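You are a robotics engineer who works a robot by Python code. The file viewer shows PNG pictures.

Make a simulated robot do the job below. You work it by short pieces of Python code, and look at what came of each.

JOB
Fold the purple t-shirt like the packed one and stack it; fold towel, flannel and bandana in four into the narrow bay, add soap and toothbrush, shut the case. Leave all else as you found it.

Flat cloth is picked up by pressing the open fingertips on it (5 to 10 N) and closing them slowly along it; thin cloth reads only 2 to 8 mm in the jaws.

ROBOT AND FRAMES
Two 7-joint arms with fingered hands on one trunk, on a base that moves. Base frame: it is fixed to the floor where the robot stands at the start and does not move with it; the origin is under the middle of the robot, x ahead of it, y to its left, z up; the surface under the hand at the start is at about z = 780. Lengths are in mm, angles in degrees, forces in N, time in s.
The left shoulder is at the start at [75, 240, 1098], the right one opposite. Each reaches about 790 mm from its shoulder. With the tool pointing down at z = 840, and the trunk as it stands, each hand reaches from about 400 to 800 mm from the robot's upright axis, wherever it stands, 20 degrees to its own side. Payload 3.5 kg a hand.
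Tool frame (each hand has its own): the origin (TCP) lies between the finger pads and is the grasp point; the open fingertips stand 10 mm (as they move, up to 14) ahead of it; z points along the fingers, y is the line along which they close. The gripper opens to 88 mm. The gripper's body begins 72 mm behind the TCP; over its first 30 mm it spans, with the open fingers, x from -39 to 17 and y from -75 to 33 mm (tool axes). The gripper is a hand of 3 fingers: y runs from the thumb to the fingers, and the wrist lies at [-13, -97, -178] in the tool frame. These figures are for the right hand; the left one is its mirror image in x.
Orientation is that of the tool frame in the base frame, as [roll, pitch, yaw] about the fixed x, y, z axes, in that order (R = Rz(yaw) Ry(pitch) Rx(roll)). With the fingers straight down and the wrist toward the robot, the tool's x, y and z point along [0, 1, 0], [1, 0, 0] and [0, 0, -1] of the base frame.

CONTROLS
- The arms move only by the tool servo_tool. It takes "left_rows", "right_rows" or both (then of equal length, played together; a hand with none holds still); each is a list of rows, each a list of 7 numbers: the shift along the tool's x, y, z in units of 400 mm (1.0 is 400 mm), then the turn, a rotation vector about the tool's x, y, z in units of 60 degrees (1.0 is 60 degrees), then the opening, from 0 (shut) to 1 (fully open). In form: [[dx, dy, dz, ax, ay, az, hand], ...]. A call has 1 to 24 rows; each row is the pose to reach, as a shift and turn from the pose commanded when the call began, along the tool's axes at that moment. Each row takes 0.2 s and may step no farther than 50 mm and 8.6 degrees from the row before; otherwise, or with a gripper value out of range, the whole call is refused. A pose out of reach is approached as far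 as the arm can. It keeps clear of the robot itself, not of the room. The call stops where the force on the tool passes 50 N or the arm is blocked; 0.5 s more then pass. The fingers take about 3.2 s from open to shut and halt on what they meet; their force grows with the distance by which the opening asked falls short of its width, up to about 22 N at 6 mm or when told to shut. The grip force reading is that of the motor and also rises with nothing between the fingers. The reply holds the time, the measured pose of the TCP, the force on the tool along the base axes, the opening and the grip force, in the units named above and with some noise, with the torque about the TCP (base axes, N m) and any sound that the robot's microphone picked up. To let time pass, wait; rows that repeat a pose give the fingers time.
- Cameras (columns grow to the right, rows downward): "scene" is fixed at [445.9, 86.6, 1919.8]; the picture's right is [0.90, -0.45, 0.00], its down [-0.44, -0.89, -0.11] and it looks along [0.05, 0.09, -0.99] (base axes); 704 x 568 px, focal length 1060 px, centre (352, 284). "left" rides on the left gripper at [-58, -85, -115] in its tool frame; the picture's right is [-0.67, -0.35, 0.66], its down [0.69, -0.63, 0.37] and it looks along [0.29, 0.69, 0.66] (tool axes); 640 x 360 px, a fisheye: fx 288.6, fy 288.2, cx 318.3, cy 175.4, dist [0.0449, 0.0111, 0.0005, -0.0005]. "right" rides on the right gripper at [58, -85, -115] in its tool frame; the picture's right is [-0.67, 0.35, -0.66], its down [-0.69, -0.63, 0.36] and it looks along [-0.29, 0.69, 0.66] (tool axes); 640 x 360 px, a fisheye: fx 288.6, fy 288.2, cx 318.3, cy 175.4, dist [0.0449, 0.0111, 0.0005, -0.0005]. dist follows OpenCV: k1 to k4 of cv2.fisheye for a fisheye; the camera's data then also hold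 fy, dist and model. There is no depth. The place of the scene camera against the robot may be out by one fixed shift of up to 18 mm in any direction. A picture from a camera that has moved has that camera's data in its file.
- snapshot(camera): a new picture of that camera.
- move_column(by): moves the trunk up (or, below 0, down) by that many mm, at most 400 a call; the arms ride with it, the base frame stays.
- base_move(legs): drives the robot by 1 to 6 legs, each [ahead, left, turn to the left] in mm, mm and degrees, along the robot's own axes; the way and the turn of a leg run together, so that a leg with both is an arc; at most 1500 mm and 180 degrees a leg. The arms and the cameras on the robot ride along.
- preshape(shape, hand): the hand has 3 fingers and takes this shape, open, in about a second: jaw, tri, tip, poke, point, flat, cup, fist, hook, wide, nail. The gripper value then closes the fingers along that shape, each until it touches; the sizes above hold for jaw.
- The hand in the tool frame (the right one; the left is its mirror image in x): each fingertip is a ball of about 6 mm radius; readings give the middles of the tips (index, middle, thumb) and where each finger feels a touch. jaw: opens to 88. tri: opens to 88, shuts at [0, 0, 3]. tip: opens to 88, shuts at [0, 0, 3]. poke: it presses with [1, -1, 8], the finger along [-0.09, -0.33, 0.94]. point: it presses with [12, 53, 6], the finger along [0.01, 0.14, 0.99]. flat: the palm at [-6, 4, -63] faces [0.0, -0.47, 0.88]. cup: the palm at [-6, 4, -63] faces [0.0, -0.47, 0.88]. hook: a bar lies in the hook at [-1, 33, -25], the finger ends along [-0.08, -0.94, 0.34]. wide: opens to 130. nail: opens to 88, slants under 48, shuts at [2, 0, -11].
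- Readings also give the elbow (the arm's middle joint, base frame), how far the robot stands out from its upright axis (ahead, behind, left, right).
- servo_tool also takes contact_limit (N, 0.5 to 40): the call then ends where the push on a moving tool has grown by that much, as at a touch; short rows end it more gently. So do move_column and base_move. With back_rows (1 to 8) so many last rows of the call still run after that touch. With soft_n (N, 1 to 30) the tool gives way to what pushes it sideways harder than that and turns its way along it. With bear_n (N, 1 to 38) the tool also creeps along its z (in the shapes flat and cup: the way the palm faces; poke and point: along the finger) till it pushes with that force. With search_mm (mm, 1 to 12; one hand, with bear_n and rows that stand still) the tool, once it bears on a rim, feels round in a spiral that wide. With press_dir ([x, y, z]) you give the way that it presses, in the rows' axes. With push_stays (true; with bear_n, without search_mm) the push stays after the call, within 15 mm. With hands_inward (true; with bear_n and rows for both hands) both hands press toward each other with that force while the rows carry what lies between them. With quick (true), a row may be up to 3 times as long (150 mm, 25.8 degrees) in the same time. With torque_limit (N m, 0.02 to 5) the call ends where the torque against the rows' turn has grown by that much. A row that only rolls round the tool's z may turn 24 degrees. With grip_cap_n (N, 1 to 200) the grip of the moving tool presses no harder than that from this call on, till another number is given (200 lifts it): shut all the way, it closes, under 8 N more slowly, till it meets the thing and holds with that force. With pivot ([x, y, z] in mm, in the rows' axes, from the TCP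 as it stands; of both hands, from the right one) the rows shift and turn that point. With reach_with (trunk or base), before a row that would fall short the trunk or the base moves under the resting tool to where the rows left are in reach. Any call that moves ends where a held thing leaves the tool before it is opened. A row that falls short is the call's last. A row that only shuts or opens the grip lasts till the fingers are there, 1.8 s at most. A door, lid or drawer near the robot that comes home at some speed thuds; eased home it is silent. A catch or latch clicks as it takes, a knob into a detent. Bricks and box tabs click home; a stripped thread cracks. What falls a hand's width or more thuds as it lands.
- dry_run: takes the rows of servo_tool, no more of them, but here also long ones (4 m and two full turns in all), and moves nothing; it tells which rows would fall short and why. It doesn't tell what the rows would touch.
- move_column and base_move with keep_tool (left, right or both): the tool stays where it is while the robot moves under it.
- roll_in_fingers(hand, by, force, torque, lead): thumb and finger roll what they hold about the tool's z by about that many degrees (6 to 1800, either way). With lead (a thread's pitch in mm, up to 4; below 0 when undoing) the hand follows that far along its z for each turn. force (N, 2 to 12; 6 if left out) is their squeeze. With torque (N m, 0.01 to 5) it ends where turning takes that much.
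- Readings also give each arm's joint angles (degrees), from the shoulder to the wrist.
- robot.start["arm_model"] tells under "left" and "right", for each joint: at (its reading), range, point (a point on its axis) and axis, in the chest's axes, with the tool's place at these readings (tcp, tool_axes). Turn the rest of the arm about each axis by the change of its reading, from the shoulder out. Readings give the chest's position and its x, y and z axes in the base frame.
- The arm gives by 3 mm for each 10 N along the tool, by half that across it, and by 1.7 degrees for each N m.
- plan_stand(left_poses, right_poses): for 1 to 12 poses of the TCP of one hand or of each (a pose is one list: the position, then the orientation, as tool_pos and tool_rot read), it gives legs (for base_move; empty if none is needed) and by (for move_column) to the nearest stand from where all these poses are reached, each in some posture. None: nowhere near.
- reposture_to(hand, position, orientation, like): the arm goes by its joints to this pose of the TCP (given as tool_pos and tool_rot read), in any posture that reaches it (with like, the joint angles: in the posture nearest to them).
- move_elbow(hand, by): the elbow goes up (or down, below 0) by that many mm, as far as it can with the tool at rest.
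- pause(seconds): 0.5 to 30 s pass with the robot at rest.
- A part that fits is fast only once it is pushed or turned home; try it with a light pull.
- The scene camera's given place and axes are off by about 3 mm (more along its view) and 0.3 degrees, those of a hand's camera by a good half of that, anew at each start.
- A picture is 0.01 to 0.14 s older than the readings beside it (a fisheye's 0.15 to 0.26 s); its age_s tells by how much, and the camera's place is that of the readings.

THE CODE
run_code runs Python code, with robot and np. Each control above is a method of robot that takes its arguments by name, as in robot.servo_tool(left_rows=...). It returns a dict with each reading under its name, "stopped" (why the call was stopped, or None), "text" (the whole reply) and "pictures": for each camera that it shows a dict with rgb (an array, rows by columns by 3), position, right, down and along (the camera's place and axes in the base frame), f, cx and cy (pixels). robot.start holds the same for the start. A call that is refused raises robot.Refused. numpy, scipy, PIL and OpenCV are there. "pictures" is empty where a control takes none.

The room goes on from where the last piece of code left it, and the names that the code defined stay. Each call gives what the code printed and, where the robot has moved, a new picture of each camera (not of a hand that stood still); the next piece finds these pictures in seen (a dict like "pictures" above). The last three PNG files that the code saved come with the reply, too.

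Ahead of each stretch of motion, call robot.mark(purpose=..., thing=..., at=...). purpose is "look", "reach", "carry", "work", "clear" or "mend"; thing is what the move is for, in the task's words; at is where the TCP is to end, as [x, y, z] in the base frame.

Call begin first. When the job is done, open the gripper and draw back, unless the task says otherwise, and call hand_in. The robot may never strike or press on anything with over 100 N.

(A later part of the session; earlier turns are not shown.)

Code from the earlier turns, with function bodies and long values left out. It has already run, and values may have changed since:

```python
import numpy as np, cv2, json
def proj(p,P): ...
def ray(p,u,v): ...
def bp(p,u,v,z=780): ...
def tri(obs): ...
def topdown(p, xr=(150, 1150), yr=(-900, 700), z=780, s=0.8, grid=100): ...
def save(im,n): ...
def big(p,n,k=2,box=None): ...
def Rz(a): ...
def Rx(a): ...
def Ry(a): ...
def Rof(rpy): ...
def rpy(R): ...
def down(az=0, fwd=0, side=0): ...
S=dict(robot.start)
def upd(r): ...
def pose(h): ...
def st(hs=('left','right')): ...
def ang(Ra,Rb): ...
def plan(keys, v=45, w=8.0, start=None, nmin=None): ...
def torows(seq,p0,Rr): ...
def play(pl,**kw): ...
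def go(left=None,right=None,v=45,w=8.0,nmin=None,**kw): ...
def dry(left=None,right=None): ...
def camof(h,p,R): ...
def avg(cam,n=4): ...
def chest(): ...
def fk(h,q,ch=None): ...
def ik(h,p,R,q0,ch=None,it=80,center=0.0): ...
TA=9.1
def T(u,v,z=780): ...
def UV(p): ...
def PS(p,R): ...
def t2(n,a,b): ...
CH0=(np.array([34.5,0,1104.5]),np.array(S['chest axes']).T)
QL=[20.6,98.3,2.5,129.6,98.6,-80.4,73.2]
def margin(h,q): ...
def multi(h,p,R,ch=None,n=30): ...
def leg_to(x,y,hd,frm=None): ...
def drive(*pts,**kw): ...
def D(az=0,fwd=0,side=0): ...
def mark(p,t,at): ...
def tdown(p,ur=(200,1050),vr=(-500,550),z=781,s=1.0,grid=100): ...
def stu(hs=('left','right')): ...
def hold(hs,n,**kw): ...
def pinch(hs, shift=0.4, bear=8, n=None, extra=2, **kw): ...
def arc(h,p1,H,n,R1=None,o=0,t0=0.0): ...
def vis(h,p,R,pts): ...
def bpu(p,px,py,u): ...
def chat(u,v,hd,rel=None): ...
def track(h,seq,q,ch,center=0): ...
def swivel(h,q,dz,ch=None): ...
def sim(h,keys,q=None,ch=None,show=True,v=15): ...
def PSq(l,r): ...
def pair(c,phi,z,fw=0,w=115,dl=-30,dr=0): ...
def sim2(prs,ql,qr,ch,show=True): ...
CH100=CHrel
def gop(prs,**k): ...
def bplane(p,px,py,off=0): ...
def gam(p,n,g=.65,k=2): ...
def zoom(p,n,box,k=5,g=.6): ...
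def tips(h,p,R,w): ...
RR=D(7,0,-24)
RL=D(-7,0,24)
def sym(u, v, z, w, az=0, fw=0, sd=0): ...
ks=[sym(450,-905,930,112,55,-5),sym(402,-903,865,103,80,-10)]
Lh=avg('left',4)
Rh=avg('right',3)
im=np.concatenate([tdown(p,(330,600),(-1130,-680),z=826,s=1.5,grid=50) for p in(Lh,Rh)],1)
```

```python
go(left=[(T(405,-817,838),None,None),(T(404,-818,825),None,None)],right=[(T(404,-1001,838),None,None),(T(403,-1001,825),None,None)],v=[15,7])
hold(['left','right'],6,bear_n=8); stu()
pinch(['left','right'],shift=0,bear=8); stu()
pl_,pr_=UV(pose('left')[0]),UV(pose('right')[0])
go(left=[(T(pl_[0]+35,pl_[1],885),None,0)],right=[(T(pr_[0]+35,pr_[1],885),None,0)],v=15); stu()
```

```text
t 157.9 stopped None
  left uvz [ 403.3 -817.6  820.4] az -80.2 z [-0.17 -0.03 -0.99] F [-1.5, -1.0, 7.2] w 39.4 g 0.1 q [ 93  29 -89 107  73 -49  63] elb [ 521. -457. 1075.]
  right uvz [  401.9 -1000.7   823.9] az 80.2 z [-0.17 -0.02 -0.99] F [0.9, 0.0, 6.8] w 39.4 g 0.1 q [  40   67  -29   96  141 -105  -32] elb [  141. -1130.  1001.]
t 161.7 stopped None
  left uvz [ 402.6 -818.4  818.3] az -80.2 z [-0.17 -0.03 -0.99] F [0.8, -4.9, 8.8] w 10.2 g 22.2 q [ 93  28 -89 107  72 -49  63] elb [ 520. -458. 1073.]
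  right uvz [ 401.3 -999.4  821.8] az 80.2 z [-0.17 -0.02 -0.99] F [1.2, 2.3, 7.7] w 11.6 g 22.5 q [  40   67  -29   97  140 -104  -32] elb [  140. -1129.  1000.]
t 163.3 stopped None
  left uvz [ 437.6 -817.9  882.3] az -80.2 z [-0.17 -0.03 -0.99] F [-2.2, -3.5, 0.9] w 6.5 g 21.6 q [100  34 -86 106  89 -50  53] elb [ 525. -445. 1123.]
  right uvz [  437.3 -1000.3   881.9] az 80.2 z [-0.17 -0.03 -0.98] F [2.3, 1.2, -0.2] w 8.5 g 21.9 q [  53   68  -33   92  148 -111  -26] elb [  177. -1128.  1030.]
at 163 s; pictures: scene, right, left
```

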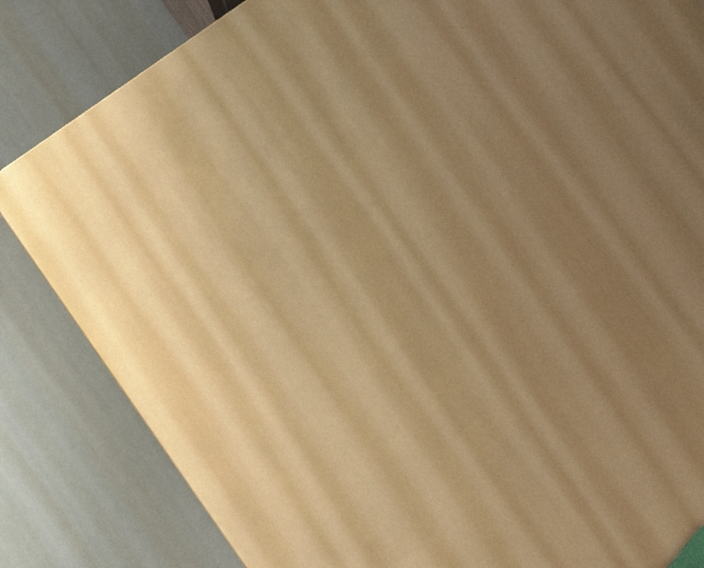

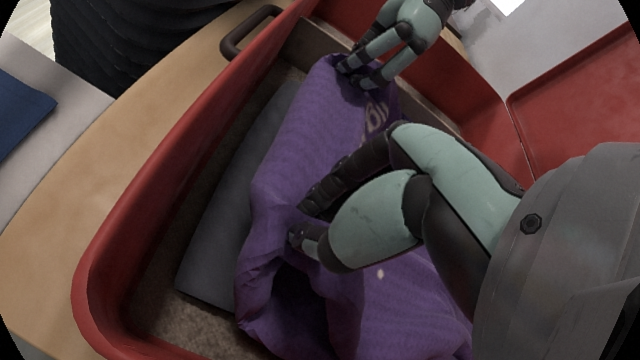

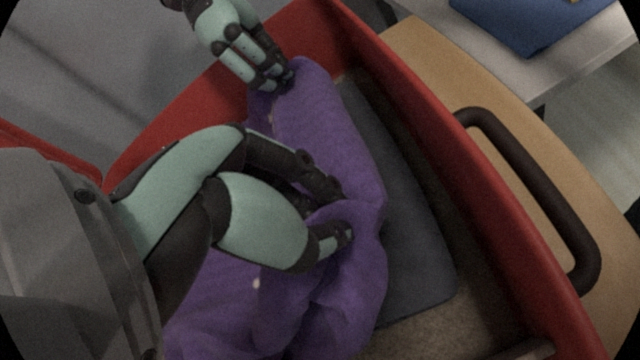

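```python
mark('mend','the purple t-shirt (carry it back to the table)',T(235,10,1295))
ks=[sym(560,-905,1040,92,75,0),sym(575,-895,1200,92,70,10),sym(530,-780,1295,92,70,10)]
gop(ks,v=28,w=5); stu()
r=drive((-170,100,0)); stu()
b=UV(S['robot x, y, heading'][:2]+[0])
sim2([sym(232,100,1200,92,70,0),sym(228,100,1050,92,70,0)],None,None,None)
```

```text
t 167.8 stopped None
  left uvz [ 529.6 -688.6 1295.4] az -70.3 z [ 0.17  0.03 -0.98] F [-0.6, -2.2, 2.4] w 5.8 g 22.4 q [140  59 -72  86 142 -94  39] elb [ 439. -346. 1327.]
  right uvz [ 529.9 -870.6 1295.5] az 70.1 z [ 0.17  0.02 -0.99] F [2.1, 1.5, 0.1] w 4.1 g 21.9 q [ 119   55  -43   62  160 -125    8] elb [  291. -1026.  1256.]
base uv [-160.6  102.6] 0.7 None
t 171.7 stopped None
  left uvz [ 305.   153.5 1295. ] az -53.0 z [ 0.15  0.08 -0.99] F [-1.0, -3.0, 1.2] w 5.8 g 22.0 q [140  58 -72  86 142 -94  39] elb [ 116.  450. 1327.]
  right uvz [ 358.7  -20.5 1294.9] az 87.4 z [ 0.15  0.07 -0.99] F [-0.5, 4.1, 0.8] w 3.7 g 22.3 q [ 119   55  -43   63  160 -125    8] elb [ 177. -242. 1256.]
  left [ 232.  192. 1200.] q [124.  73. -65. 109. 152. -86.  26.] err 0 elb [ 105.  531. 1268.] minz 1268 wr [ 210.  287. 1378.]
  left [ 228.  192. 1050.] q [107.  77. -69. 129. 126. -64.  25.] err 0 elb [ 113.  558. 1209.] minz 1209 wr [ 207.  288. 1228.]
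  right [ 232.    8. 1200.] q [ 108.   71.  -43.  110.  150. -100.   38.] err 0 elb [ 141. -319. 1223.] minz 1223 wr [ 211.  -88. 1378.]
  right [ 228.    8. 1050.] q [ 85.  73. -42. 130. 126. -81.  34.] err 0 elb [ 134. -352. 1143.] minz 1143 wr [ 207.  -87. 1228.]
at 172 s; pictures: scene, right, left
```

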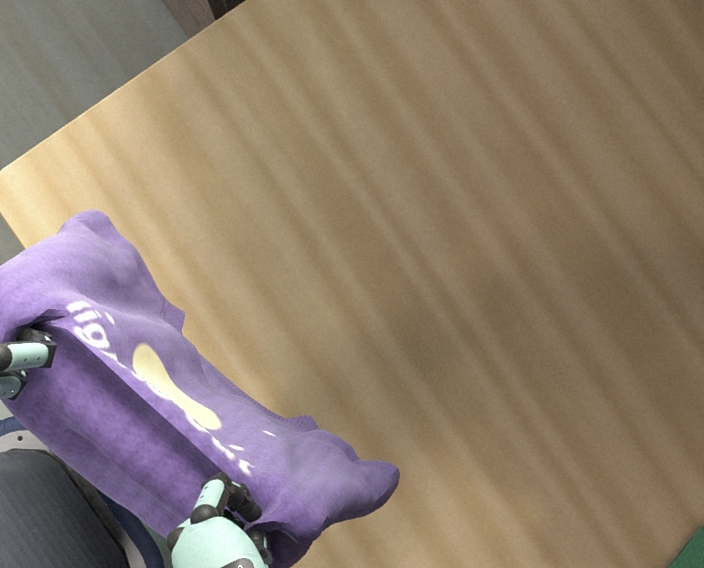

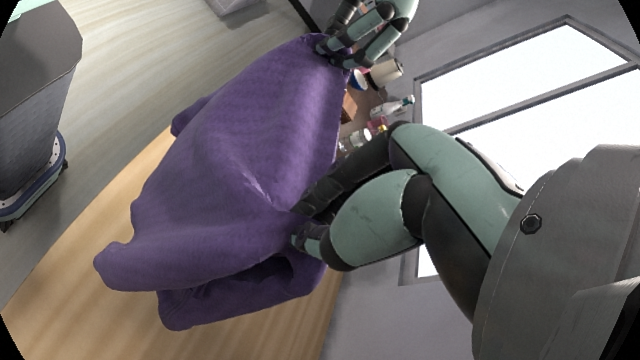

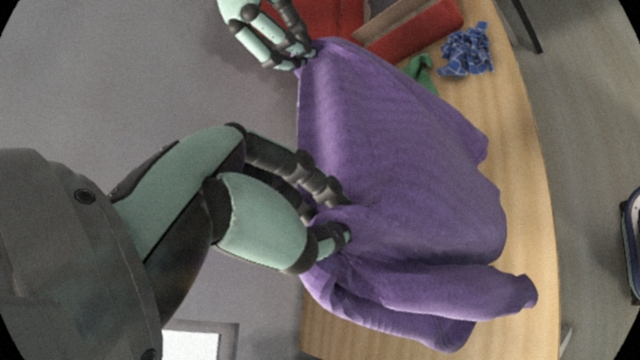

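```python
sc=seen['scene']
for uv in[(398,478),(95,212),(183,315),(305,418),(100,500)]: print(uv,UV(bp(sc,*uv,980)))
X,res=tri([(sc,398,478),(seen['right'],178,328)]); print(UV(X),res)
X,res=tri([(sc,95,212),(seen['left'],455,350)]); print(UV(X),res)
X,res=tri([(seen['right'],175,128),(seen['left'],536,295)]); print('hem L',UV(X),res)
X,res=tri([(seen['right'],96,262),(seen['left'],486,145)]); print('hem R',UV(X),res)
sim2([sym(190,100,1200,92,70,-10),sym(180,100,1040,92,70,-15)],None,None,None)
```

```text
(398, 478) [445.4 -66.2 980. ]
(95, 212) [362.2 283.3 980. ]
(183, 315) [373.8 160.9 980. ]
(305, 418) [409.4  23.6 980. ]
(100, 500) [222.8  69.8 980. ]
[ 445.9  -62.3 1024.3] [0. 0.]
[ 364.8  272.6 1008.3] [2.5 2.5]
hem L [269.7 198.5 968.1] [3.4 3.4]
hem R [325.5 -44.2 944.3] [2.6 2.6]
  left [ 190.  192. 1200.] q [122.  73. -61. 111. 161. -91.  35.] err 0 elb [ 108.  533. 1261.] minz 1261 wr [ 200.  287. 1379.]
  left [ 180.  192. 1040.] q [102.  76. -65. 130. 139. -70.  29.] err 0 elb [ 118.  560. 1192.] minz 1193 wr [ 205.  288. 1217.]
  right [ 190.    8. 1200.] q [ 111.   73.  -45.  112.  160. -100.   44.] err 0 elb [ 132. -324. 1230.] minz 1230 wr [ 200.  -88. 1379.]
  right [ 180.    8. 1040.] q [ 86.  75. -46. 131. 139. -81.  37.] err 0 elb [ 129. -356. 1149.] minz 1149 wr [ 205.  -87. 1217.]
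at 172 s; pictures: none, as the robot has not moved
```

```python
ks=[sym(230,100,1230,92,70,-5),sym(165,100,1120,92,70,-17),sym(168,100,1035,92,70,-17),sym(420,100,1020,92,70,0)]
sim2(ks,None,None,None)
mark('mend','the purple t-shirt (lay it on the table)',T(600,8,805))
gop(ks,v=[25,22,20,22],w=5); stu()
```

```text
left [ 230.  192. 1230.] q [128.  71. -66. 101. 161. -93.  28.] err 0 elb [ 109.  517. 1280.] minz 1280 wr [ 224.  288. 1409.]
  left [ 165.  192. 1120.] q [117.  77. -68. 124. 156. -77.  30.] err 0 elb [ 101.  553. 1241.] minz 1241 wr [ 196.  288. 1296.]
  left [ 168.  192. 1035.] q [106.  77. -71. 132. 140. -66.  27.] err 0 elb [ 111.  561. 1206.] minz 1207 wr [ 200.  288. 1211.]
  left [ 420.  192. 1020.] q [101.  55. -71.  82. 133. -73.  -4.] err 0 elb [ 190.  482. 1163.] minz 1163 wr [ 398.  288. 1198.]
  right [ 230.    8. 1230.] q [ 114.   69.  -47.  102.  159. -105.   40.] err 0 elb [ 143. -306. 1241.] minz 1241 wr [ 224.  -88. 1409.]
  right [ 165.    8. 1120.] q [ 98.  76. -45. 125. 155. -89.  42.] err 0 elb [ 127. -346. 1192.] minz 1192 wr [ 196.  -87. 1296.]
  right [ 168.    8. 1035.] q [ 85.  75. -46. 133. 139. -80.  38.] err 0 elb [ 127. -358. 1148.] minz 1148 wr [ 199.  -87. 1211.]
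  right [ 420.    8. 1020.] q [ 87.  53. -49.  84. 125. -88.   5.] err 0 elb [ 199. -274. 1108.] minz 1108 wr [ 399.  -87. 1198.]
t 178.6 stopped None
  left uvz [ 420.9  191.4 1019.1] az -70.1 z [-0.01 -0.   -1.  ] F [0.0, -5.0, 2.1] w 4.8 g 22.2 q [100  56 -70  83 133 -73  -3] elb [ 188.  483. 1165.]
  right uvz [ 419.7    9.1 1018.9] az 70.2 z [-0.01 -0.   -1.  ] F [0.3, 2.3, 0.0] w 3.7 g 21.6 q [ 88  53 -49  85 125 -88   6] elb [ 199. -276. 1112.]
at 179 s; pictures: scene, right, left
```

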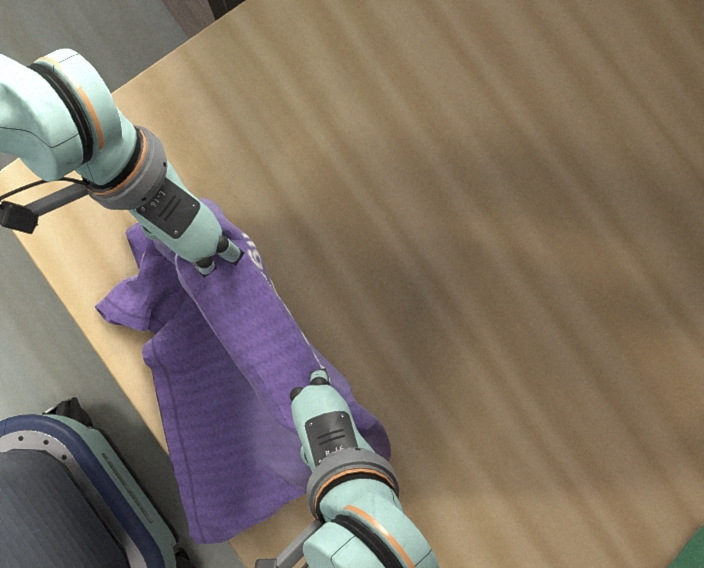

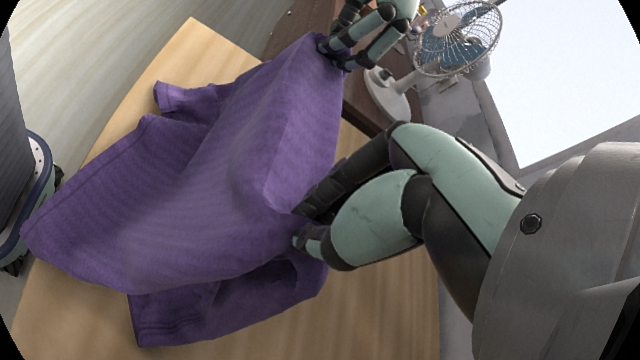

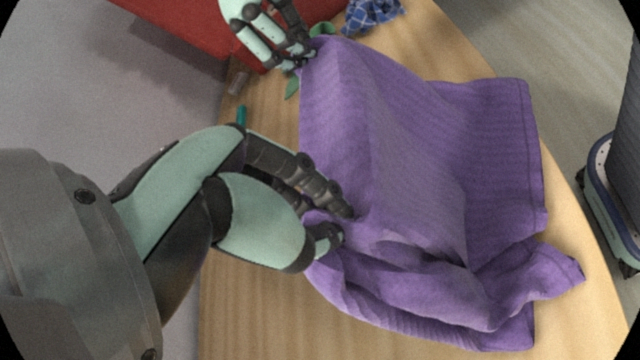

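```python
gop([sym(450,100,960,92,70,0)],v=22)
b=UV(S['robot x, y, heading'][:2]+[0]); drive((b[0]+90,b[1],0))
gop([sym(580,100,860,100,65,0),sym(615,100,806,108,62,0)],v=[22,15]); stu()
mark('mend','the purple t-shirt (let go)',T(520,-20,930))
a=sym(615,100,808,112,62,0); b_=sym(612,100,845,118,60,0); c=sym(480,100,960,170,35,0)
go(left=[a[0]+(.35,),b_[0]+(.4,),c[0]+(.45,)],right=[a[1]+(.35,),b_[1]+(.4,),c[1]+(.45,)],v=[10,15,40],nmin=[5,2,3]); stu()
save(tdown(avg('scene',2),(150,800),(-250,450),z=790,s=1.4,grid=50),'a.png')
```

```text
base uv [-70.1 104.5] 0.3 None
t 185.7 stopped None
  left uvz [615.  203.9 806.6] az -62.4 z [ 0.   -0.01 -1.  ] F [1.2, -15.7, 3.4] w 3.1 g 22.0 q [ 82  31 -66  40 123 -62 -32] elb [ 310.  391. 1036.]
  right uvz [615.   -3.5 807.7] az 62.5 z [-0.    0.01 -1.  ] F [-0.8, 11.6, 4.7] w 3.7 g 22.3 q [ 77  28 -47  40 109 -71 -29] elb [ 304. -181. 1014.]
t 189.6 stopped None
  left uvz [479.3 270.  961.1] az -34.3 z [-0.    0.01 -1.  ] F [-0.4, -1.3, 1.2] w 37.7 g 0.1 q [ 98  74 -81 111  98 -58  45] elb [ 222.  555. 1175.]
  right uvz [479.2 -72.9 959.4] az 34.6 z [-0. -0. -1.] F [2.2, 0.2, 1.9] w 38.4 g 0.0 q [ 76  70 -53 110  98 -74  45] elb [ 221. -358. 1105.]
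at 190 s; pictures: scene, right, left, a.png
```

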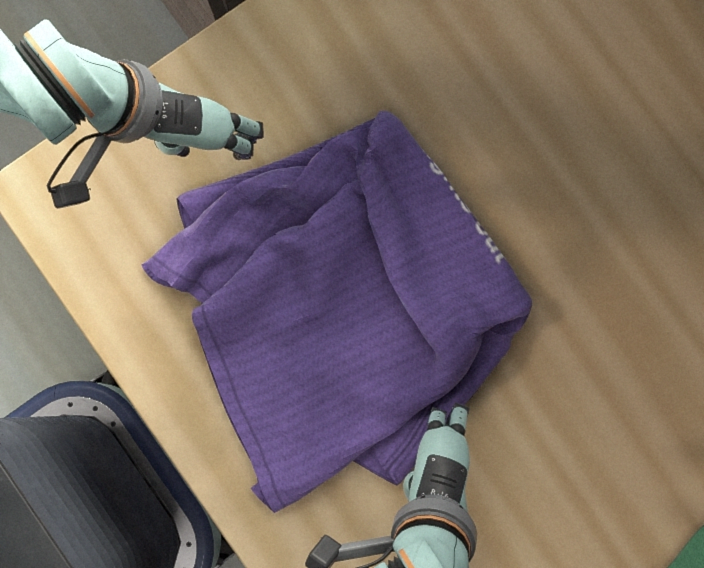

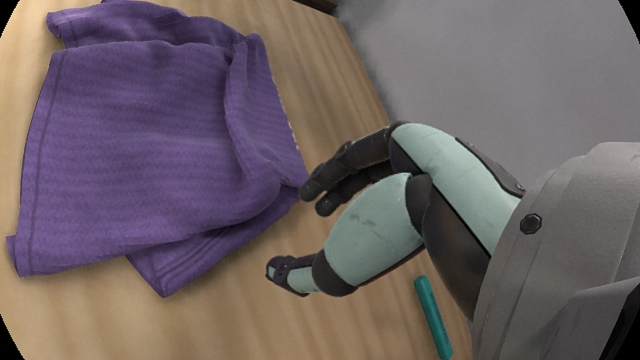

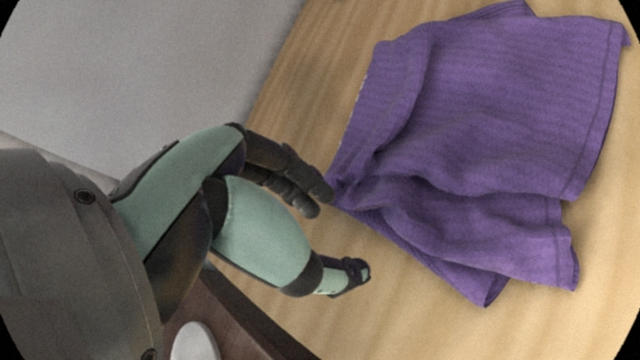

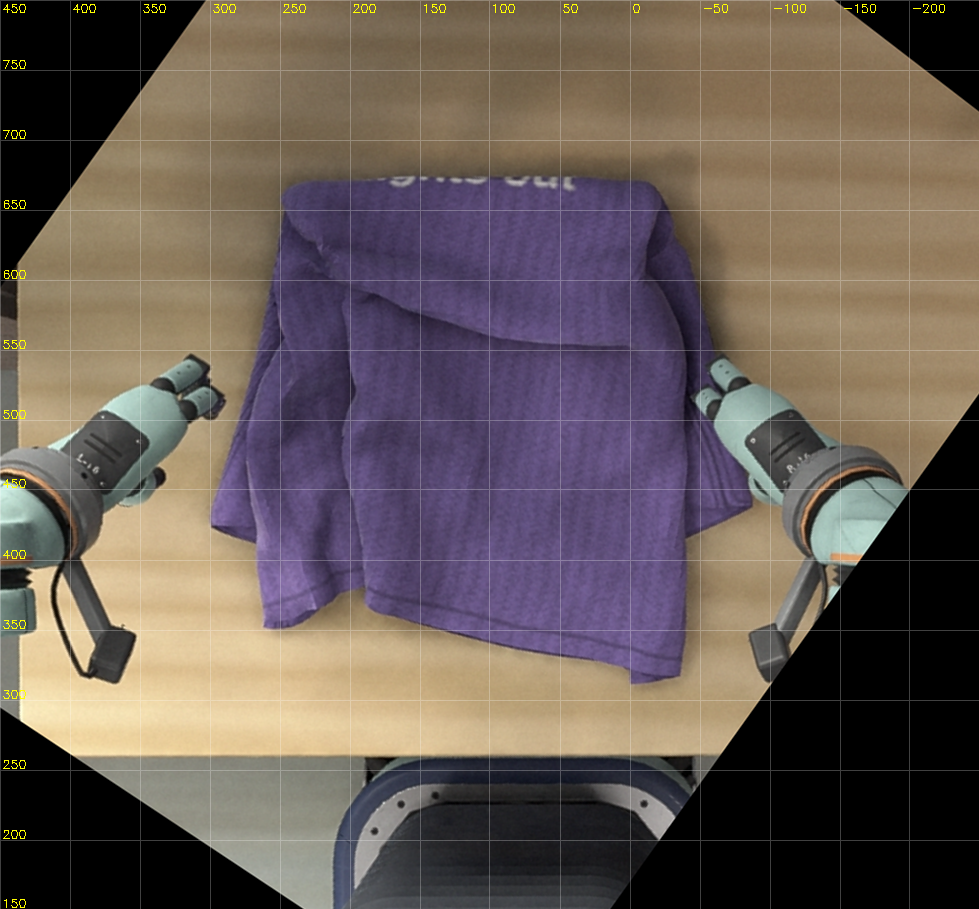

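```python
ql=sim('left',[(T(385,250,880),D(-20)),(T(371,247,793),D(-20)),(T(560,270,1010),D(-15))])
qr=sim('right',[(T(350,-24,880),D(15)),(T(335,-20,793),D(15)),(T(560,-70,1010),D(15))])
ch=chat(128,100,0,CH100)
sim('left',[(T(760,270,910),D(-15)),(T(915,270,805),D(-10))],ql,ch); sim('right',[(T(760,-70,910),D(15)),(T(915,-70,805),D(10))],qr,ch)
zoom(avg('scene',4),'a.png',(120,170,330,330),5,.8); zoom(avg('scene',4),'b.png',(190,400,400,540),5,.8)
```

```text
left [385. 250. 880.] q [ 90.  73. -86. 134.  66. -70.  95.] err 0 elb [ 224.  560. 1142.] minz 1142 wr [ 298.  295. 1058.]
  left [371. 247. 793.] q [ 77.  66. -90. 130.  48. -69. 101.] err 0 elb [ 233.  553. 1080.] minz 1081 wr [284. 292. 971.]
  left [ 560.  270. 1010.] q [106.  63. -83.  91. 100. -68.  60.] err 0 elb [ 261.  505. 1191.] minz 1089 wr [ 469.  307. 1188.]
  right [350. -24. 880.] q [ 71.  65. -65. 140.  73. -97. 107.] err 0 elb [ 231. -347. 1065.] minz 1065 wr [ 260.  -61. 1058.]
  right [335. -20. 793.] q [ 59.  59. -71. 136.  53. -93. 107.] err 0 elb [ 215. -341. 1002.] minz 1002 wr [244. -57. 971.]
  right [ 560.  -70. 1010.] q [ 89.  60. -57.  90.  96. -85.  61.] err 0 elb [ 269. -305. 1128.] minz 1012 wr [ 469. -108. 1188.]
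  left [760. 270. 910.] q [116.  72. -80. 102. 101. -74.  67.] err 0 elb [ 484.  526. 1077.] minz 1035 wr [ 670.  307. 1088.]
  left [915. 270. 805.] q [105.  43. -79.  49.  97. -61.  40.] err 0 elb [558. 412. 997.] minz 997 wr [822. 299. 983.]
  right [760. -70. 910.] q [ 97.  68. -54. 102.  99. -91.  69.] err 0 elb [ 497. -325. 1016.] minz 971 wr [ 670. -107. 1088.]
  right [915. -70. 805.] q [ 97.  40. -56.  50.  84. -71.  40.] err 0 elb [ 557. -209.  961.] minz 961 wr [822. -99. 983.]
at 190 s; pictures: a.png, b.png
```

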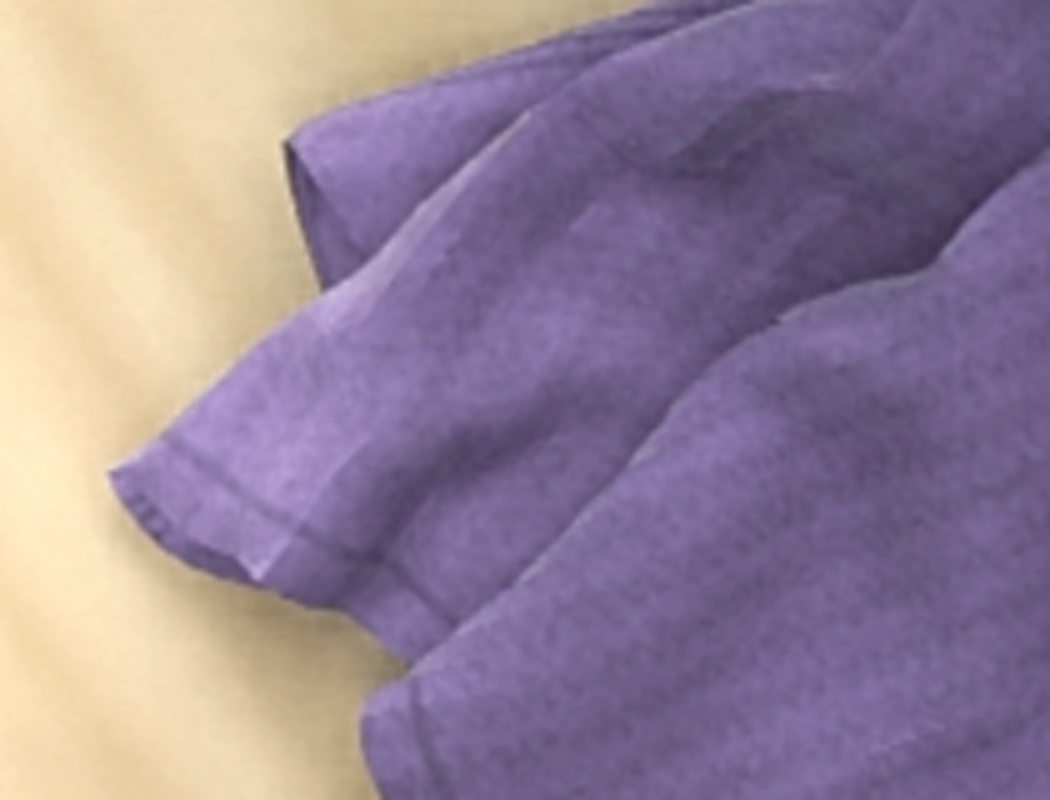

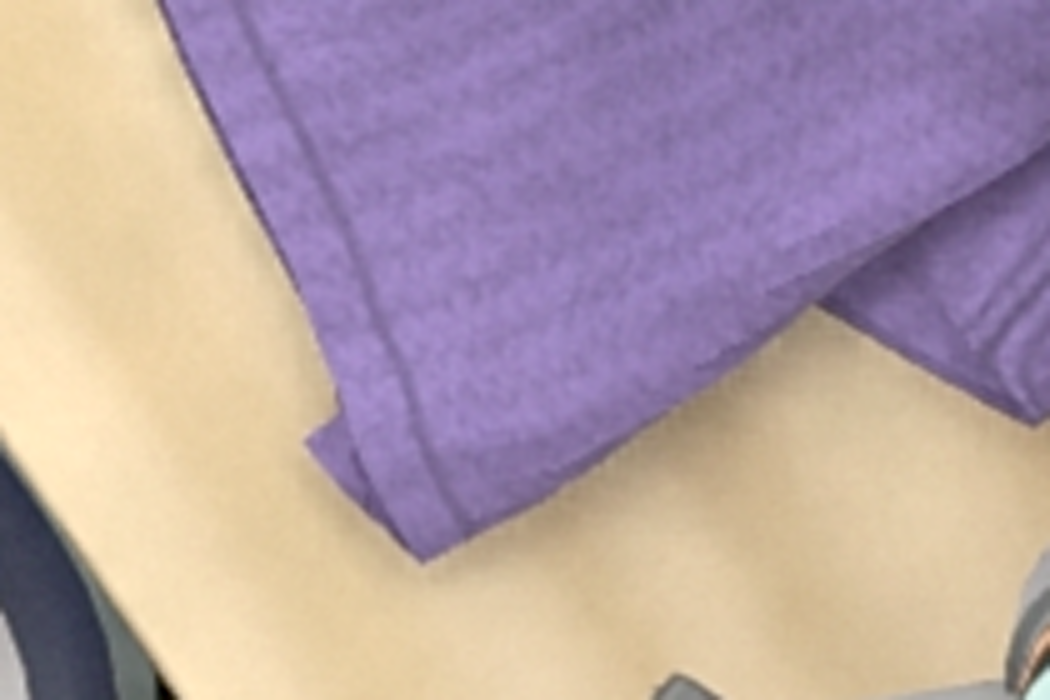

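```python
mark('mend','the purple t-shirt (open the half fold by the hem)',T(335,-14,793))
go(left=[(T(390,242,860),D(-20),.38),(T(378,234,812),D(-20),.38),(T(377,234,795),D(-20),.38)],right=[(T(350,-25,860),D(15),.38),(T(333,-12,812),D(12),.38),(T(332,-12,795),D(12),.38)],v=[40,22,9])
hold(['left','right'],6,bear_n=8); stu()
pinch(['left','right'],shift=.3); stu()
pl_,pr_=UV(pose('left')[0]),UV(pose('right')[0])
go(left=[(T(pl_[0]+55,pl_[1]+20,880),None,0)],right=[(T(pr_[0]+85,pr_[1]-25,880),None,0)],v=18); stu()
```

```text
t 193.8 stopped None
  left uvz [376.1 234.7 794.5] az -20.5 z [ 0.01  0.   -1.  ] F [-1.8, -1.8, 8.9] w 32.6 g 0.0 q [ 78  64 -89 129  49 -71 102] elb [ 240.  545. 1077.]
  right uvz [332.5 -12.2 792.3] az 12.1 z [ 0.01 -0.   -1.  ] F [2.8, -0.2, 7.9] w 35.0 g 0.1 q [ 59  56 -71 137  53 -99 113] elb [ 218. -331.  993.]
t 196.3 stopped None
  left uvz [384.7 230.9 792.2] az -20.5 z [ 0.  0. -1.] F [-2.8, -0.4, 8.8] w 4.1 g 22.1 q [ 78  63 -89 127  50 -70 101] elb [ 244.  539. 1075.]
  right uvz [342.   -9.6 791.4] az 12.1 z [ 0.01 -0.   -1.  ] F [-0.1, -0.2, 7.3] w 8.8 g 21.7 q [ 59  56 -71 134  54 -98 111] elb [ 222. -327.  994.]
t 198.8 stopped None
  left uvz [441.7 252.1 876.5] az -20.5 z [ 0.  0. -1.] F [-1.9, -0.5, 2.9] w 1.7 g 21.7 q [ 90  69 -85 122  70 -64  84] elb [ 237.  548. 1136.]
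  right uvz [429.2 -35.  875.5] az 12.1 z [ 0. -0. -1.] F [0.9, -0.3, 1.1] w 3.4 g 21.8 q [ 71  63 -62 125  72 -89  95] elb [ 237. -338. 1061.]
at 199 s; pictures: scene, right, left
```

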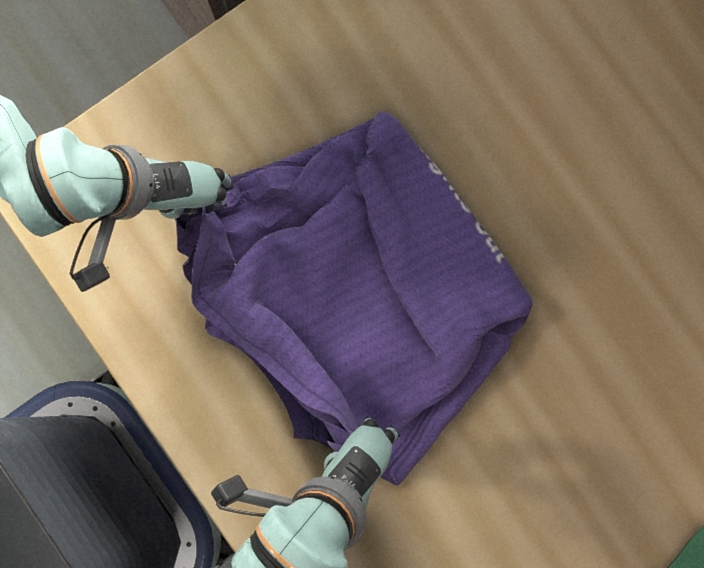

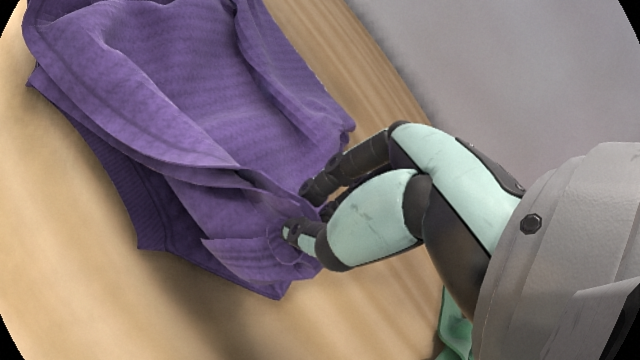

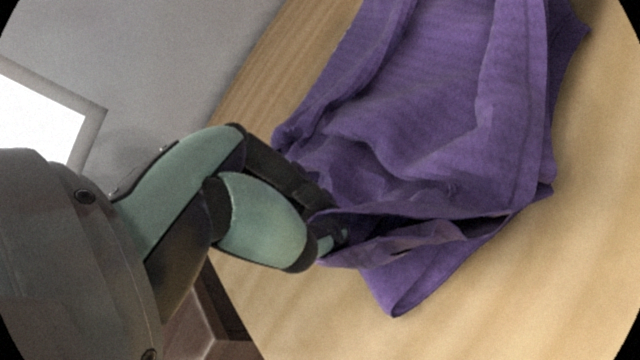

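```python
go(left=[(T(560,288,1005),D(-15),0)],right=[(T(560,-78,1005),D(12),0)],v=25); stu()
```

```text
t 201.3 stopped None
  left uvz [ 560.   288.2 1004.2] az -15.0 z [ 0.   -0.01 -1.  ] F [-1.6, -3.2, 0.4] w 1.7 g 21.5 q [104  66 -82  92 100 -68  58] elb [ 251.  520. 1187.]
  right uvz [ 559.3  -78.7 1005.5] az 12.1 z [ 0.  0. -1.] F [1.0, 0.7, 0.6] w 3.4 g 22.1 q [ 87  60 -54  92  94 -88  65] elb [ 264. -310. 1121.]
at 201 s; pictures: scene, right, left
```

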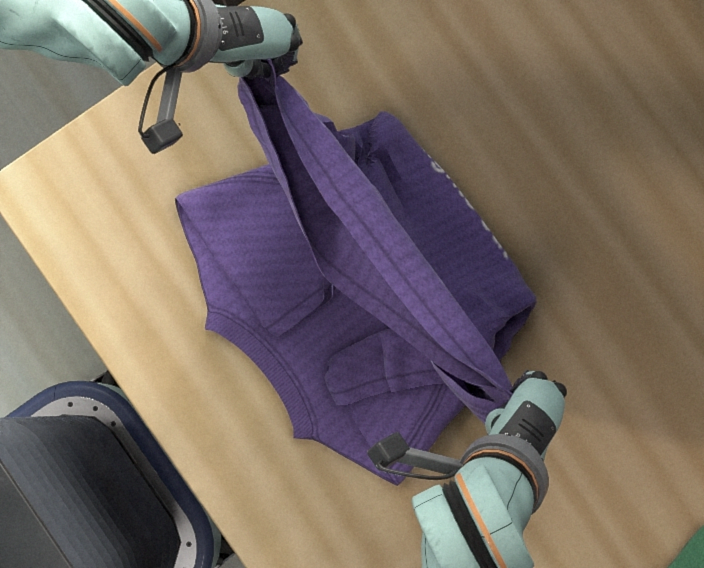

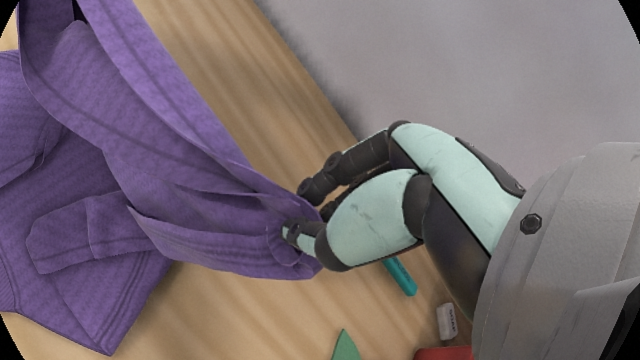

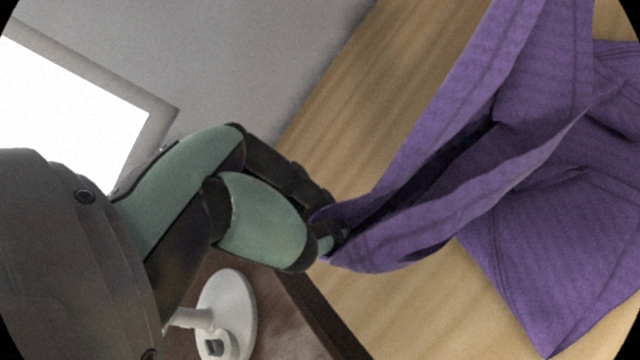

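```python
go(left=[(T(568,298,975),D(-12),0)],right=[(T(568,-84,975),D(10),0)],v=15); stu()
r=drive((126,104,0))
if not r['stopped']:
    upd(robot.move_column(by=-100)); stu()
    ks=[sym(880,107,835,191,10,8),sym(925,107,803,191,8,10)]
    sim2(ks,None,None,None)
    gop(ks,v=[20,14]); stu()
```

```text
t 204.8 stopped None
  left uvz [568.1 298.1 975. ] az -11.9 z [-0.  0. -1.] F [-0.1, -1.9, 2.6] w 1.7 g 22.1 q [102  65 -83  91  95 -66  62] elb [ 255.  519. 1175.]
  right uvz [567.8 -84.2 976. ] az 9.8 z [-0. -0. -1.] F [1.0, 0.1, 0.9] w 3.4 g 21.8 q [ 84  59 -55  91  90 -85  66] elb [ 266. -309. 1106.]
base uv [122.3 102.2] 0.0 None
t 209.0 stopped None
  left uvz [763.8 290.7 878. ] az -12.4 z [ 0.  0. -1.] F [-1.7, -3.0, 2.4] w 1.7 g 21.7 q [ 98  72 -60 104  95 -84  71] elb [ 486.  543. 1019.]
  right uvz [760.  -90.7 878.9] az 9.3 z [ 0.  0. -1.] F [0.6, 0.7, 0.3] w 3.4 g 22.3 q [ 91  68 -50 104  94 -93  75] elb [ 487. -337.  992.]
  left [880. 298. 835.] q [ 94.  57. -60.  77.  78. -68.  55.] err 0 elb [528. 491. 975.] minz 975 wr [763. 327. 998.]
  left [925. 298. 803.] q [ 94.  49. -61.  62.  73. -59.  48.] err 0 elb [545. 454. 956.] minz 956 wr [801. 324. 962.]
  right [880. -84. 835.] q [ 90.  51. -51.  76.  75. -74.  54.] err 0 elb [ 530. -274.  949.] minz 949 wr [ 763. -113.  998.]
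  right [925. -84. 803.] q [ 91.  43. -52.  60.  68. -64.  47.] err 0 elb [ 545. -237.  936.] minz 936 wr [ 801. -110.  962.]
t 211.8 stopped None
  left uvz [927.  298.7 800.4] az -8.0 z [ 0.17  0.03 -0.99] F [-0.7, -3.6, 2.1] w 1.7 g 22.0 q [ 93  49 -60  63  73 -60  49] elb [543. 457. 955.]
  right uvz [926.7 -83.9 799.9] az 8.1 z [ 0.17  0.02 -0.99] F [1.5, 0.6, 2.0] w 2.7 g 22.4 q [ 91  44 -51  61  68 -65  48] elb [ 543. -239.  936.]
at 212 s; pictures: scene, right, left
```

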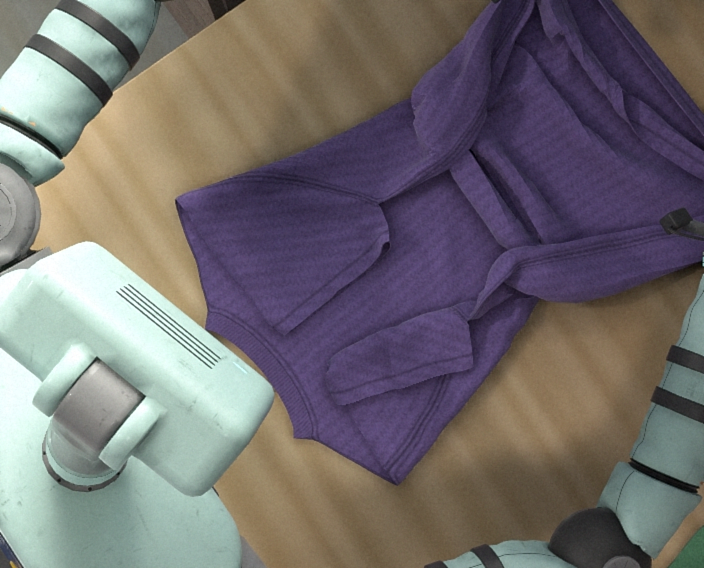

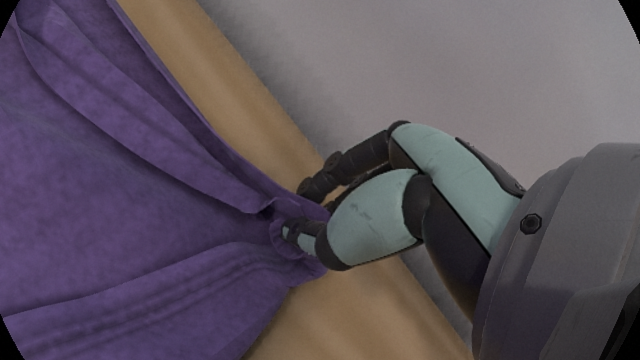

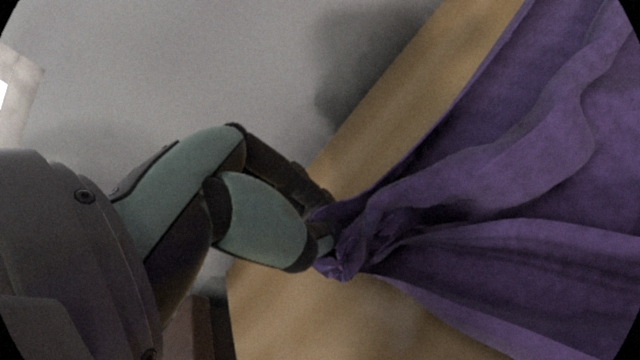

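```python
a=sym(932,107,801,191,8,6); b_=sym(932,107,835,193,8,6); c=sym(770,107,900,215,15,0)
go(left=[a[0]+(.3,),b_[0]+(.38,),c[0]+(.4,)],right=[a[1]+(.3,),b_[1]+(.38,),c[1]+(.4,)],v=[10,14,40],nmin=[5,3,3]); stu()
drive((-200,104,0))
sc=avg('scene',3); save(tdown(sc,(150,1000),(-250,450),z=786,s=1.3,grid=50),'a.png')
```

```text
t 216.4 stopped None
  left uvz [769.  321.5 900.6] az -14.8 z [-0.  0. -1.] F [-0.7, -3.7, 0.8] w 35.0 g 0.0 q [ 96  75 -56 101 101 -84  61] elb [ 473.  555. 1023.]
  right uvz [ 769.7 -109.5  899. ] az 15.2 z [-0.  0. -1.] F [1.3, 0.4, -0.2] w 33.7 g 0.1 q [ 90  69 -46 100  99 -92  63] elb [ 482. -342.  994.]
base uv [-195.9  107.7] -0.5 None
at 219 s; pictures: scene, right, left, a.png
```

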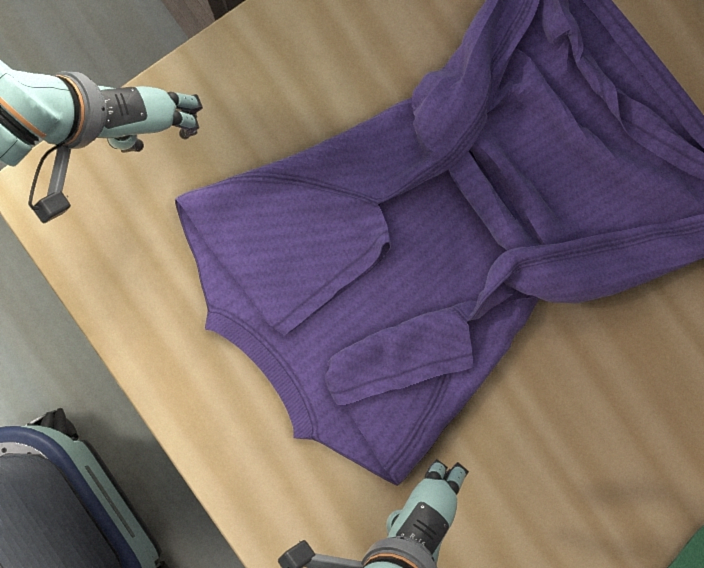

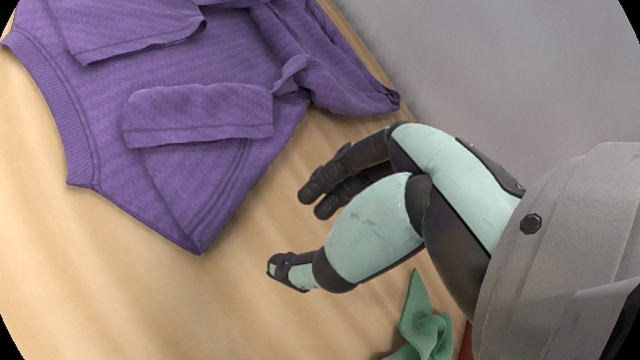

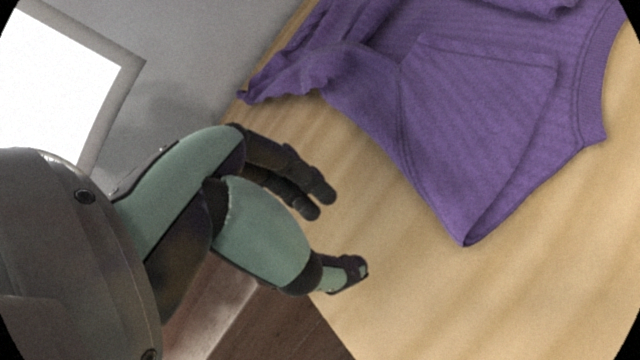

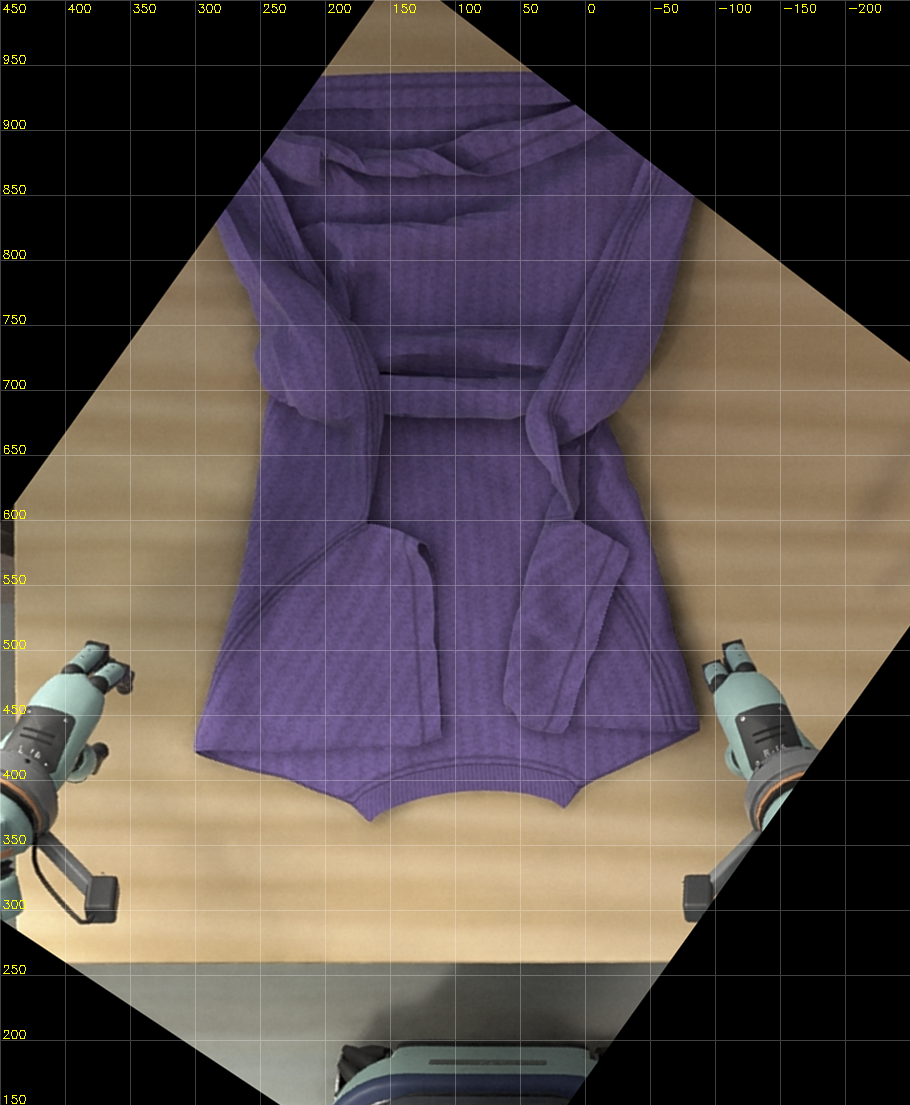

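```python
def press(hs,n=5,bear=8): return hold(hs,n,bear_n=bear)
sim('right',[(T(462,-22,830),D(65)),(T(462,-22,794),D(65)),(T(452,58,805),D(65))]); sim('left',[(T(452,140,830),D(-65)),(T(452,140,794),D(-65)),(T(445,-5,810),D(-65))])
mark('mend','the purple t-shirt (draw the right flap in)',T(452,58,803))
go(right=[(T(462,-35,840),D(60),.36),(T(463,-24,808),D(65),.36),(T(463,-24,795),D(65),.36)],v=[35,20,8])
press(['right']); pinch(['right'],shift=0); stu(['right'])
go(right=[(T(459,5,810),None,0),(T(454,40,808),None,0),(T(452,56,800),None,0)],v=12); stu(['right'])
sc=avg('scene',2); save(tdown(sc,(300,800),(-200,400),z=786,s=1.6,grid=50),'a.png')
```

```text
right [462. -22. 830.] q [ 85.  50. -41.  79. 114. -88.   1.] err 0 elb [ 206. -273.  929.] minz 929 wr [ 432. -115. 1008.]
  right [462. -22. 794.] q [ 82.  49. -41.  79. 111. -84.  -1.] err 0 elb [ 201. -273.  909.] minz 909 wr [ 432. -115.  972.]
  right [452.  58. 805.] q [ 87.  41. -45.  80. 105. -83.   8.] err 0 elb [ 222. -230.  915.] minz 910 wr [422. -35. 983.]
  left [452. 140. 830.] q [ 94.  45. -53.  81. 110. -78.   9.] err 0 elb [232. 441. 952.] minz 952 wr [ 422.  233. 1008.]
  left [452. 140. 794.] q [ 90.  44. -54.  80. 106. -74.   7.] err 0 elb [228. 441. 932.] minz 932 wr [422. 233. 972.]
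  left [445.  -5. 810.] q [101.  23. -59.  64. 100. -73.  15.] err 0 elb [249. 320. 951.] minz 934 wr [415.  88. 988.]
t 226.9 stopped None
  right uvz [462.4 -22.7 791.7] az 64.9 z [-0.    0.01 -1.  ] F [0.1, 0.4, 8.3] w 9.5 g 21.8 q [ 81  49 -40  80 111 -84  -2] elb [ 197. -275.  909.]
t 229.0 stopped None
  right uvz [452.3  55.5 797.5] az 64.9 z [-0.  0. -1.] F [1.4, -2.2, 2.2] w 6.5 g 22.1 q [ 86  42 -45  81 104 -82   8] elb [ 218. -233.  913.]
at 229 s; pictures: scene, right, a.png
```

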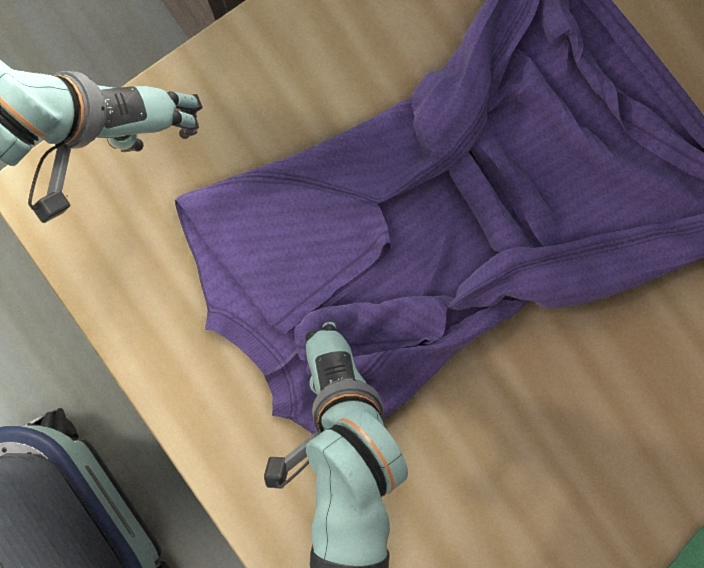

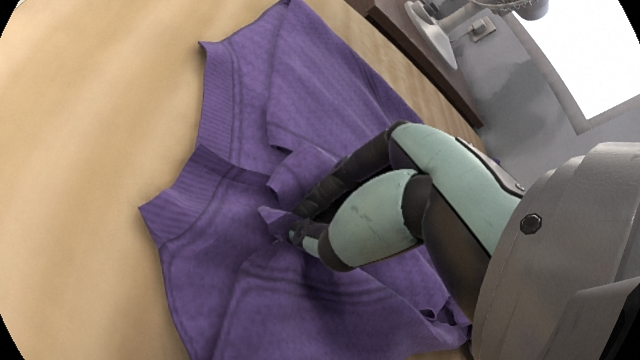

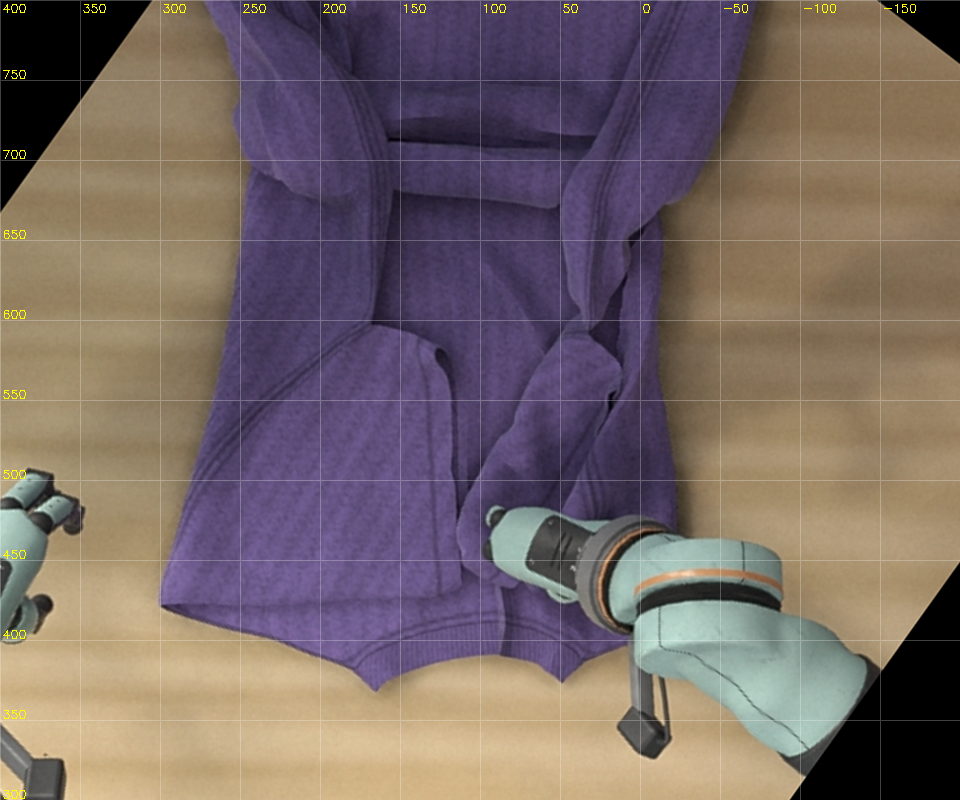

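```python
mark('mend','the purple t-shirt (draw it straight by the shoulders)',T(275,-12,791))
go(right=[(T(452,52,799),None,.3),(T(450,48,830),None,.3)],v=[10,15],nmin=[5,2])
go(left=[(T(415,215,840),D(-35),.15),(T(404,200,806),D(-40),.12),(T(404,200,794),D(-40),.12)],right=[(T(420,25,835),D(45),.15),(T(405,18,806),D(40),.12),(T(405,18,794),D(40),.12)],v=[30,18,8],nmin=[4,2,2])
press(['left','right'],5,7); stu()
sc=avg('scene',2); save(tdown(sc,(300,800),(-200,400),z=786,s=1.6,grid=50),'a.png')
```

```text
t 235.9 stopped None
  left uvz [403.7 199.6 791.5] az -39.9 z [ 0.01 -0.   -1.  ] F [-1.0, -2.8, 6.5] w 9.2 g 0.0 q [ 86  60 -58 108  87 -72  49] elb [188. 519. 951.]
  right uvz [405.1  17.9 791.9] az 40.2 z [ 0.01  0.   -1.  ] F [2.2, 2.2, 6.0] w 12.2 g 0.1 q [ 81  55 -49 106  87 -80  48] elb [ 187. -295.  919.]
at 236 s; pictures: scene, right, left, a.png
```

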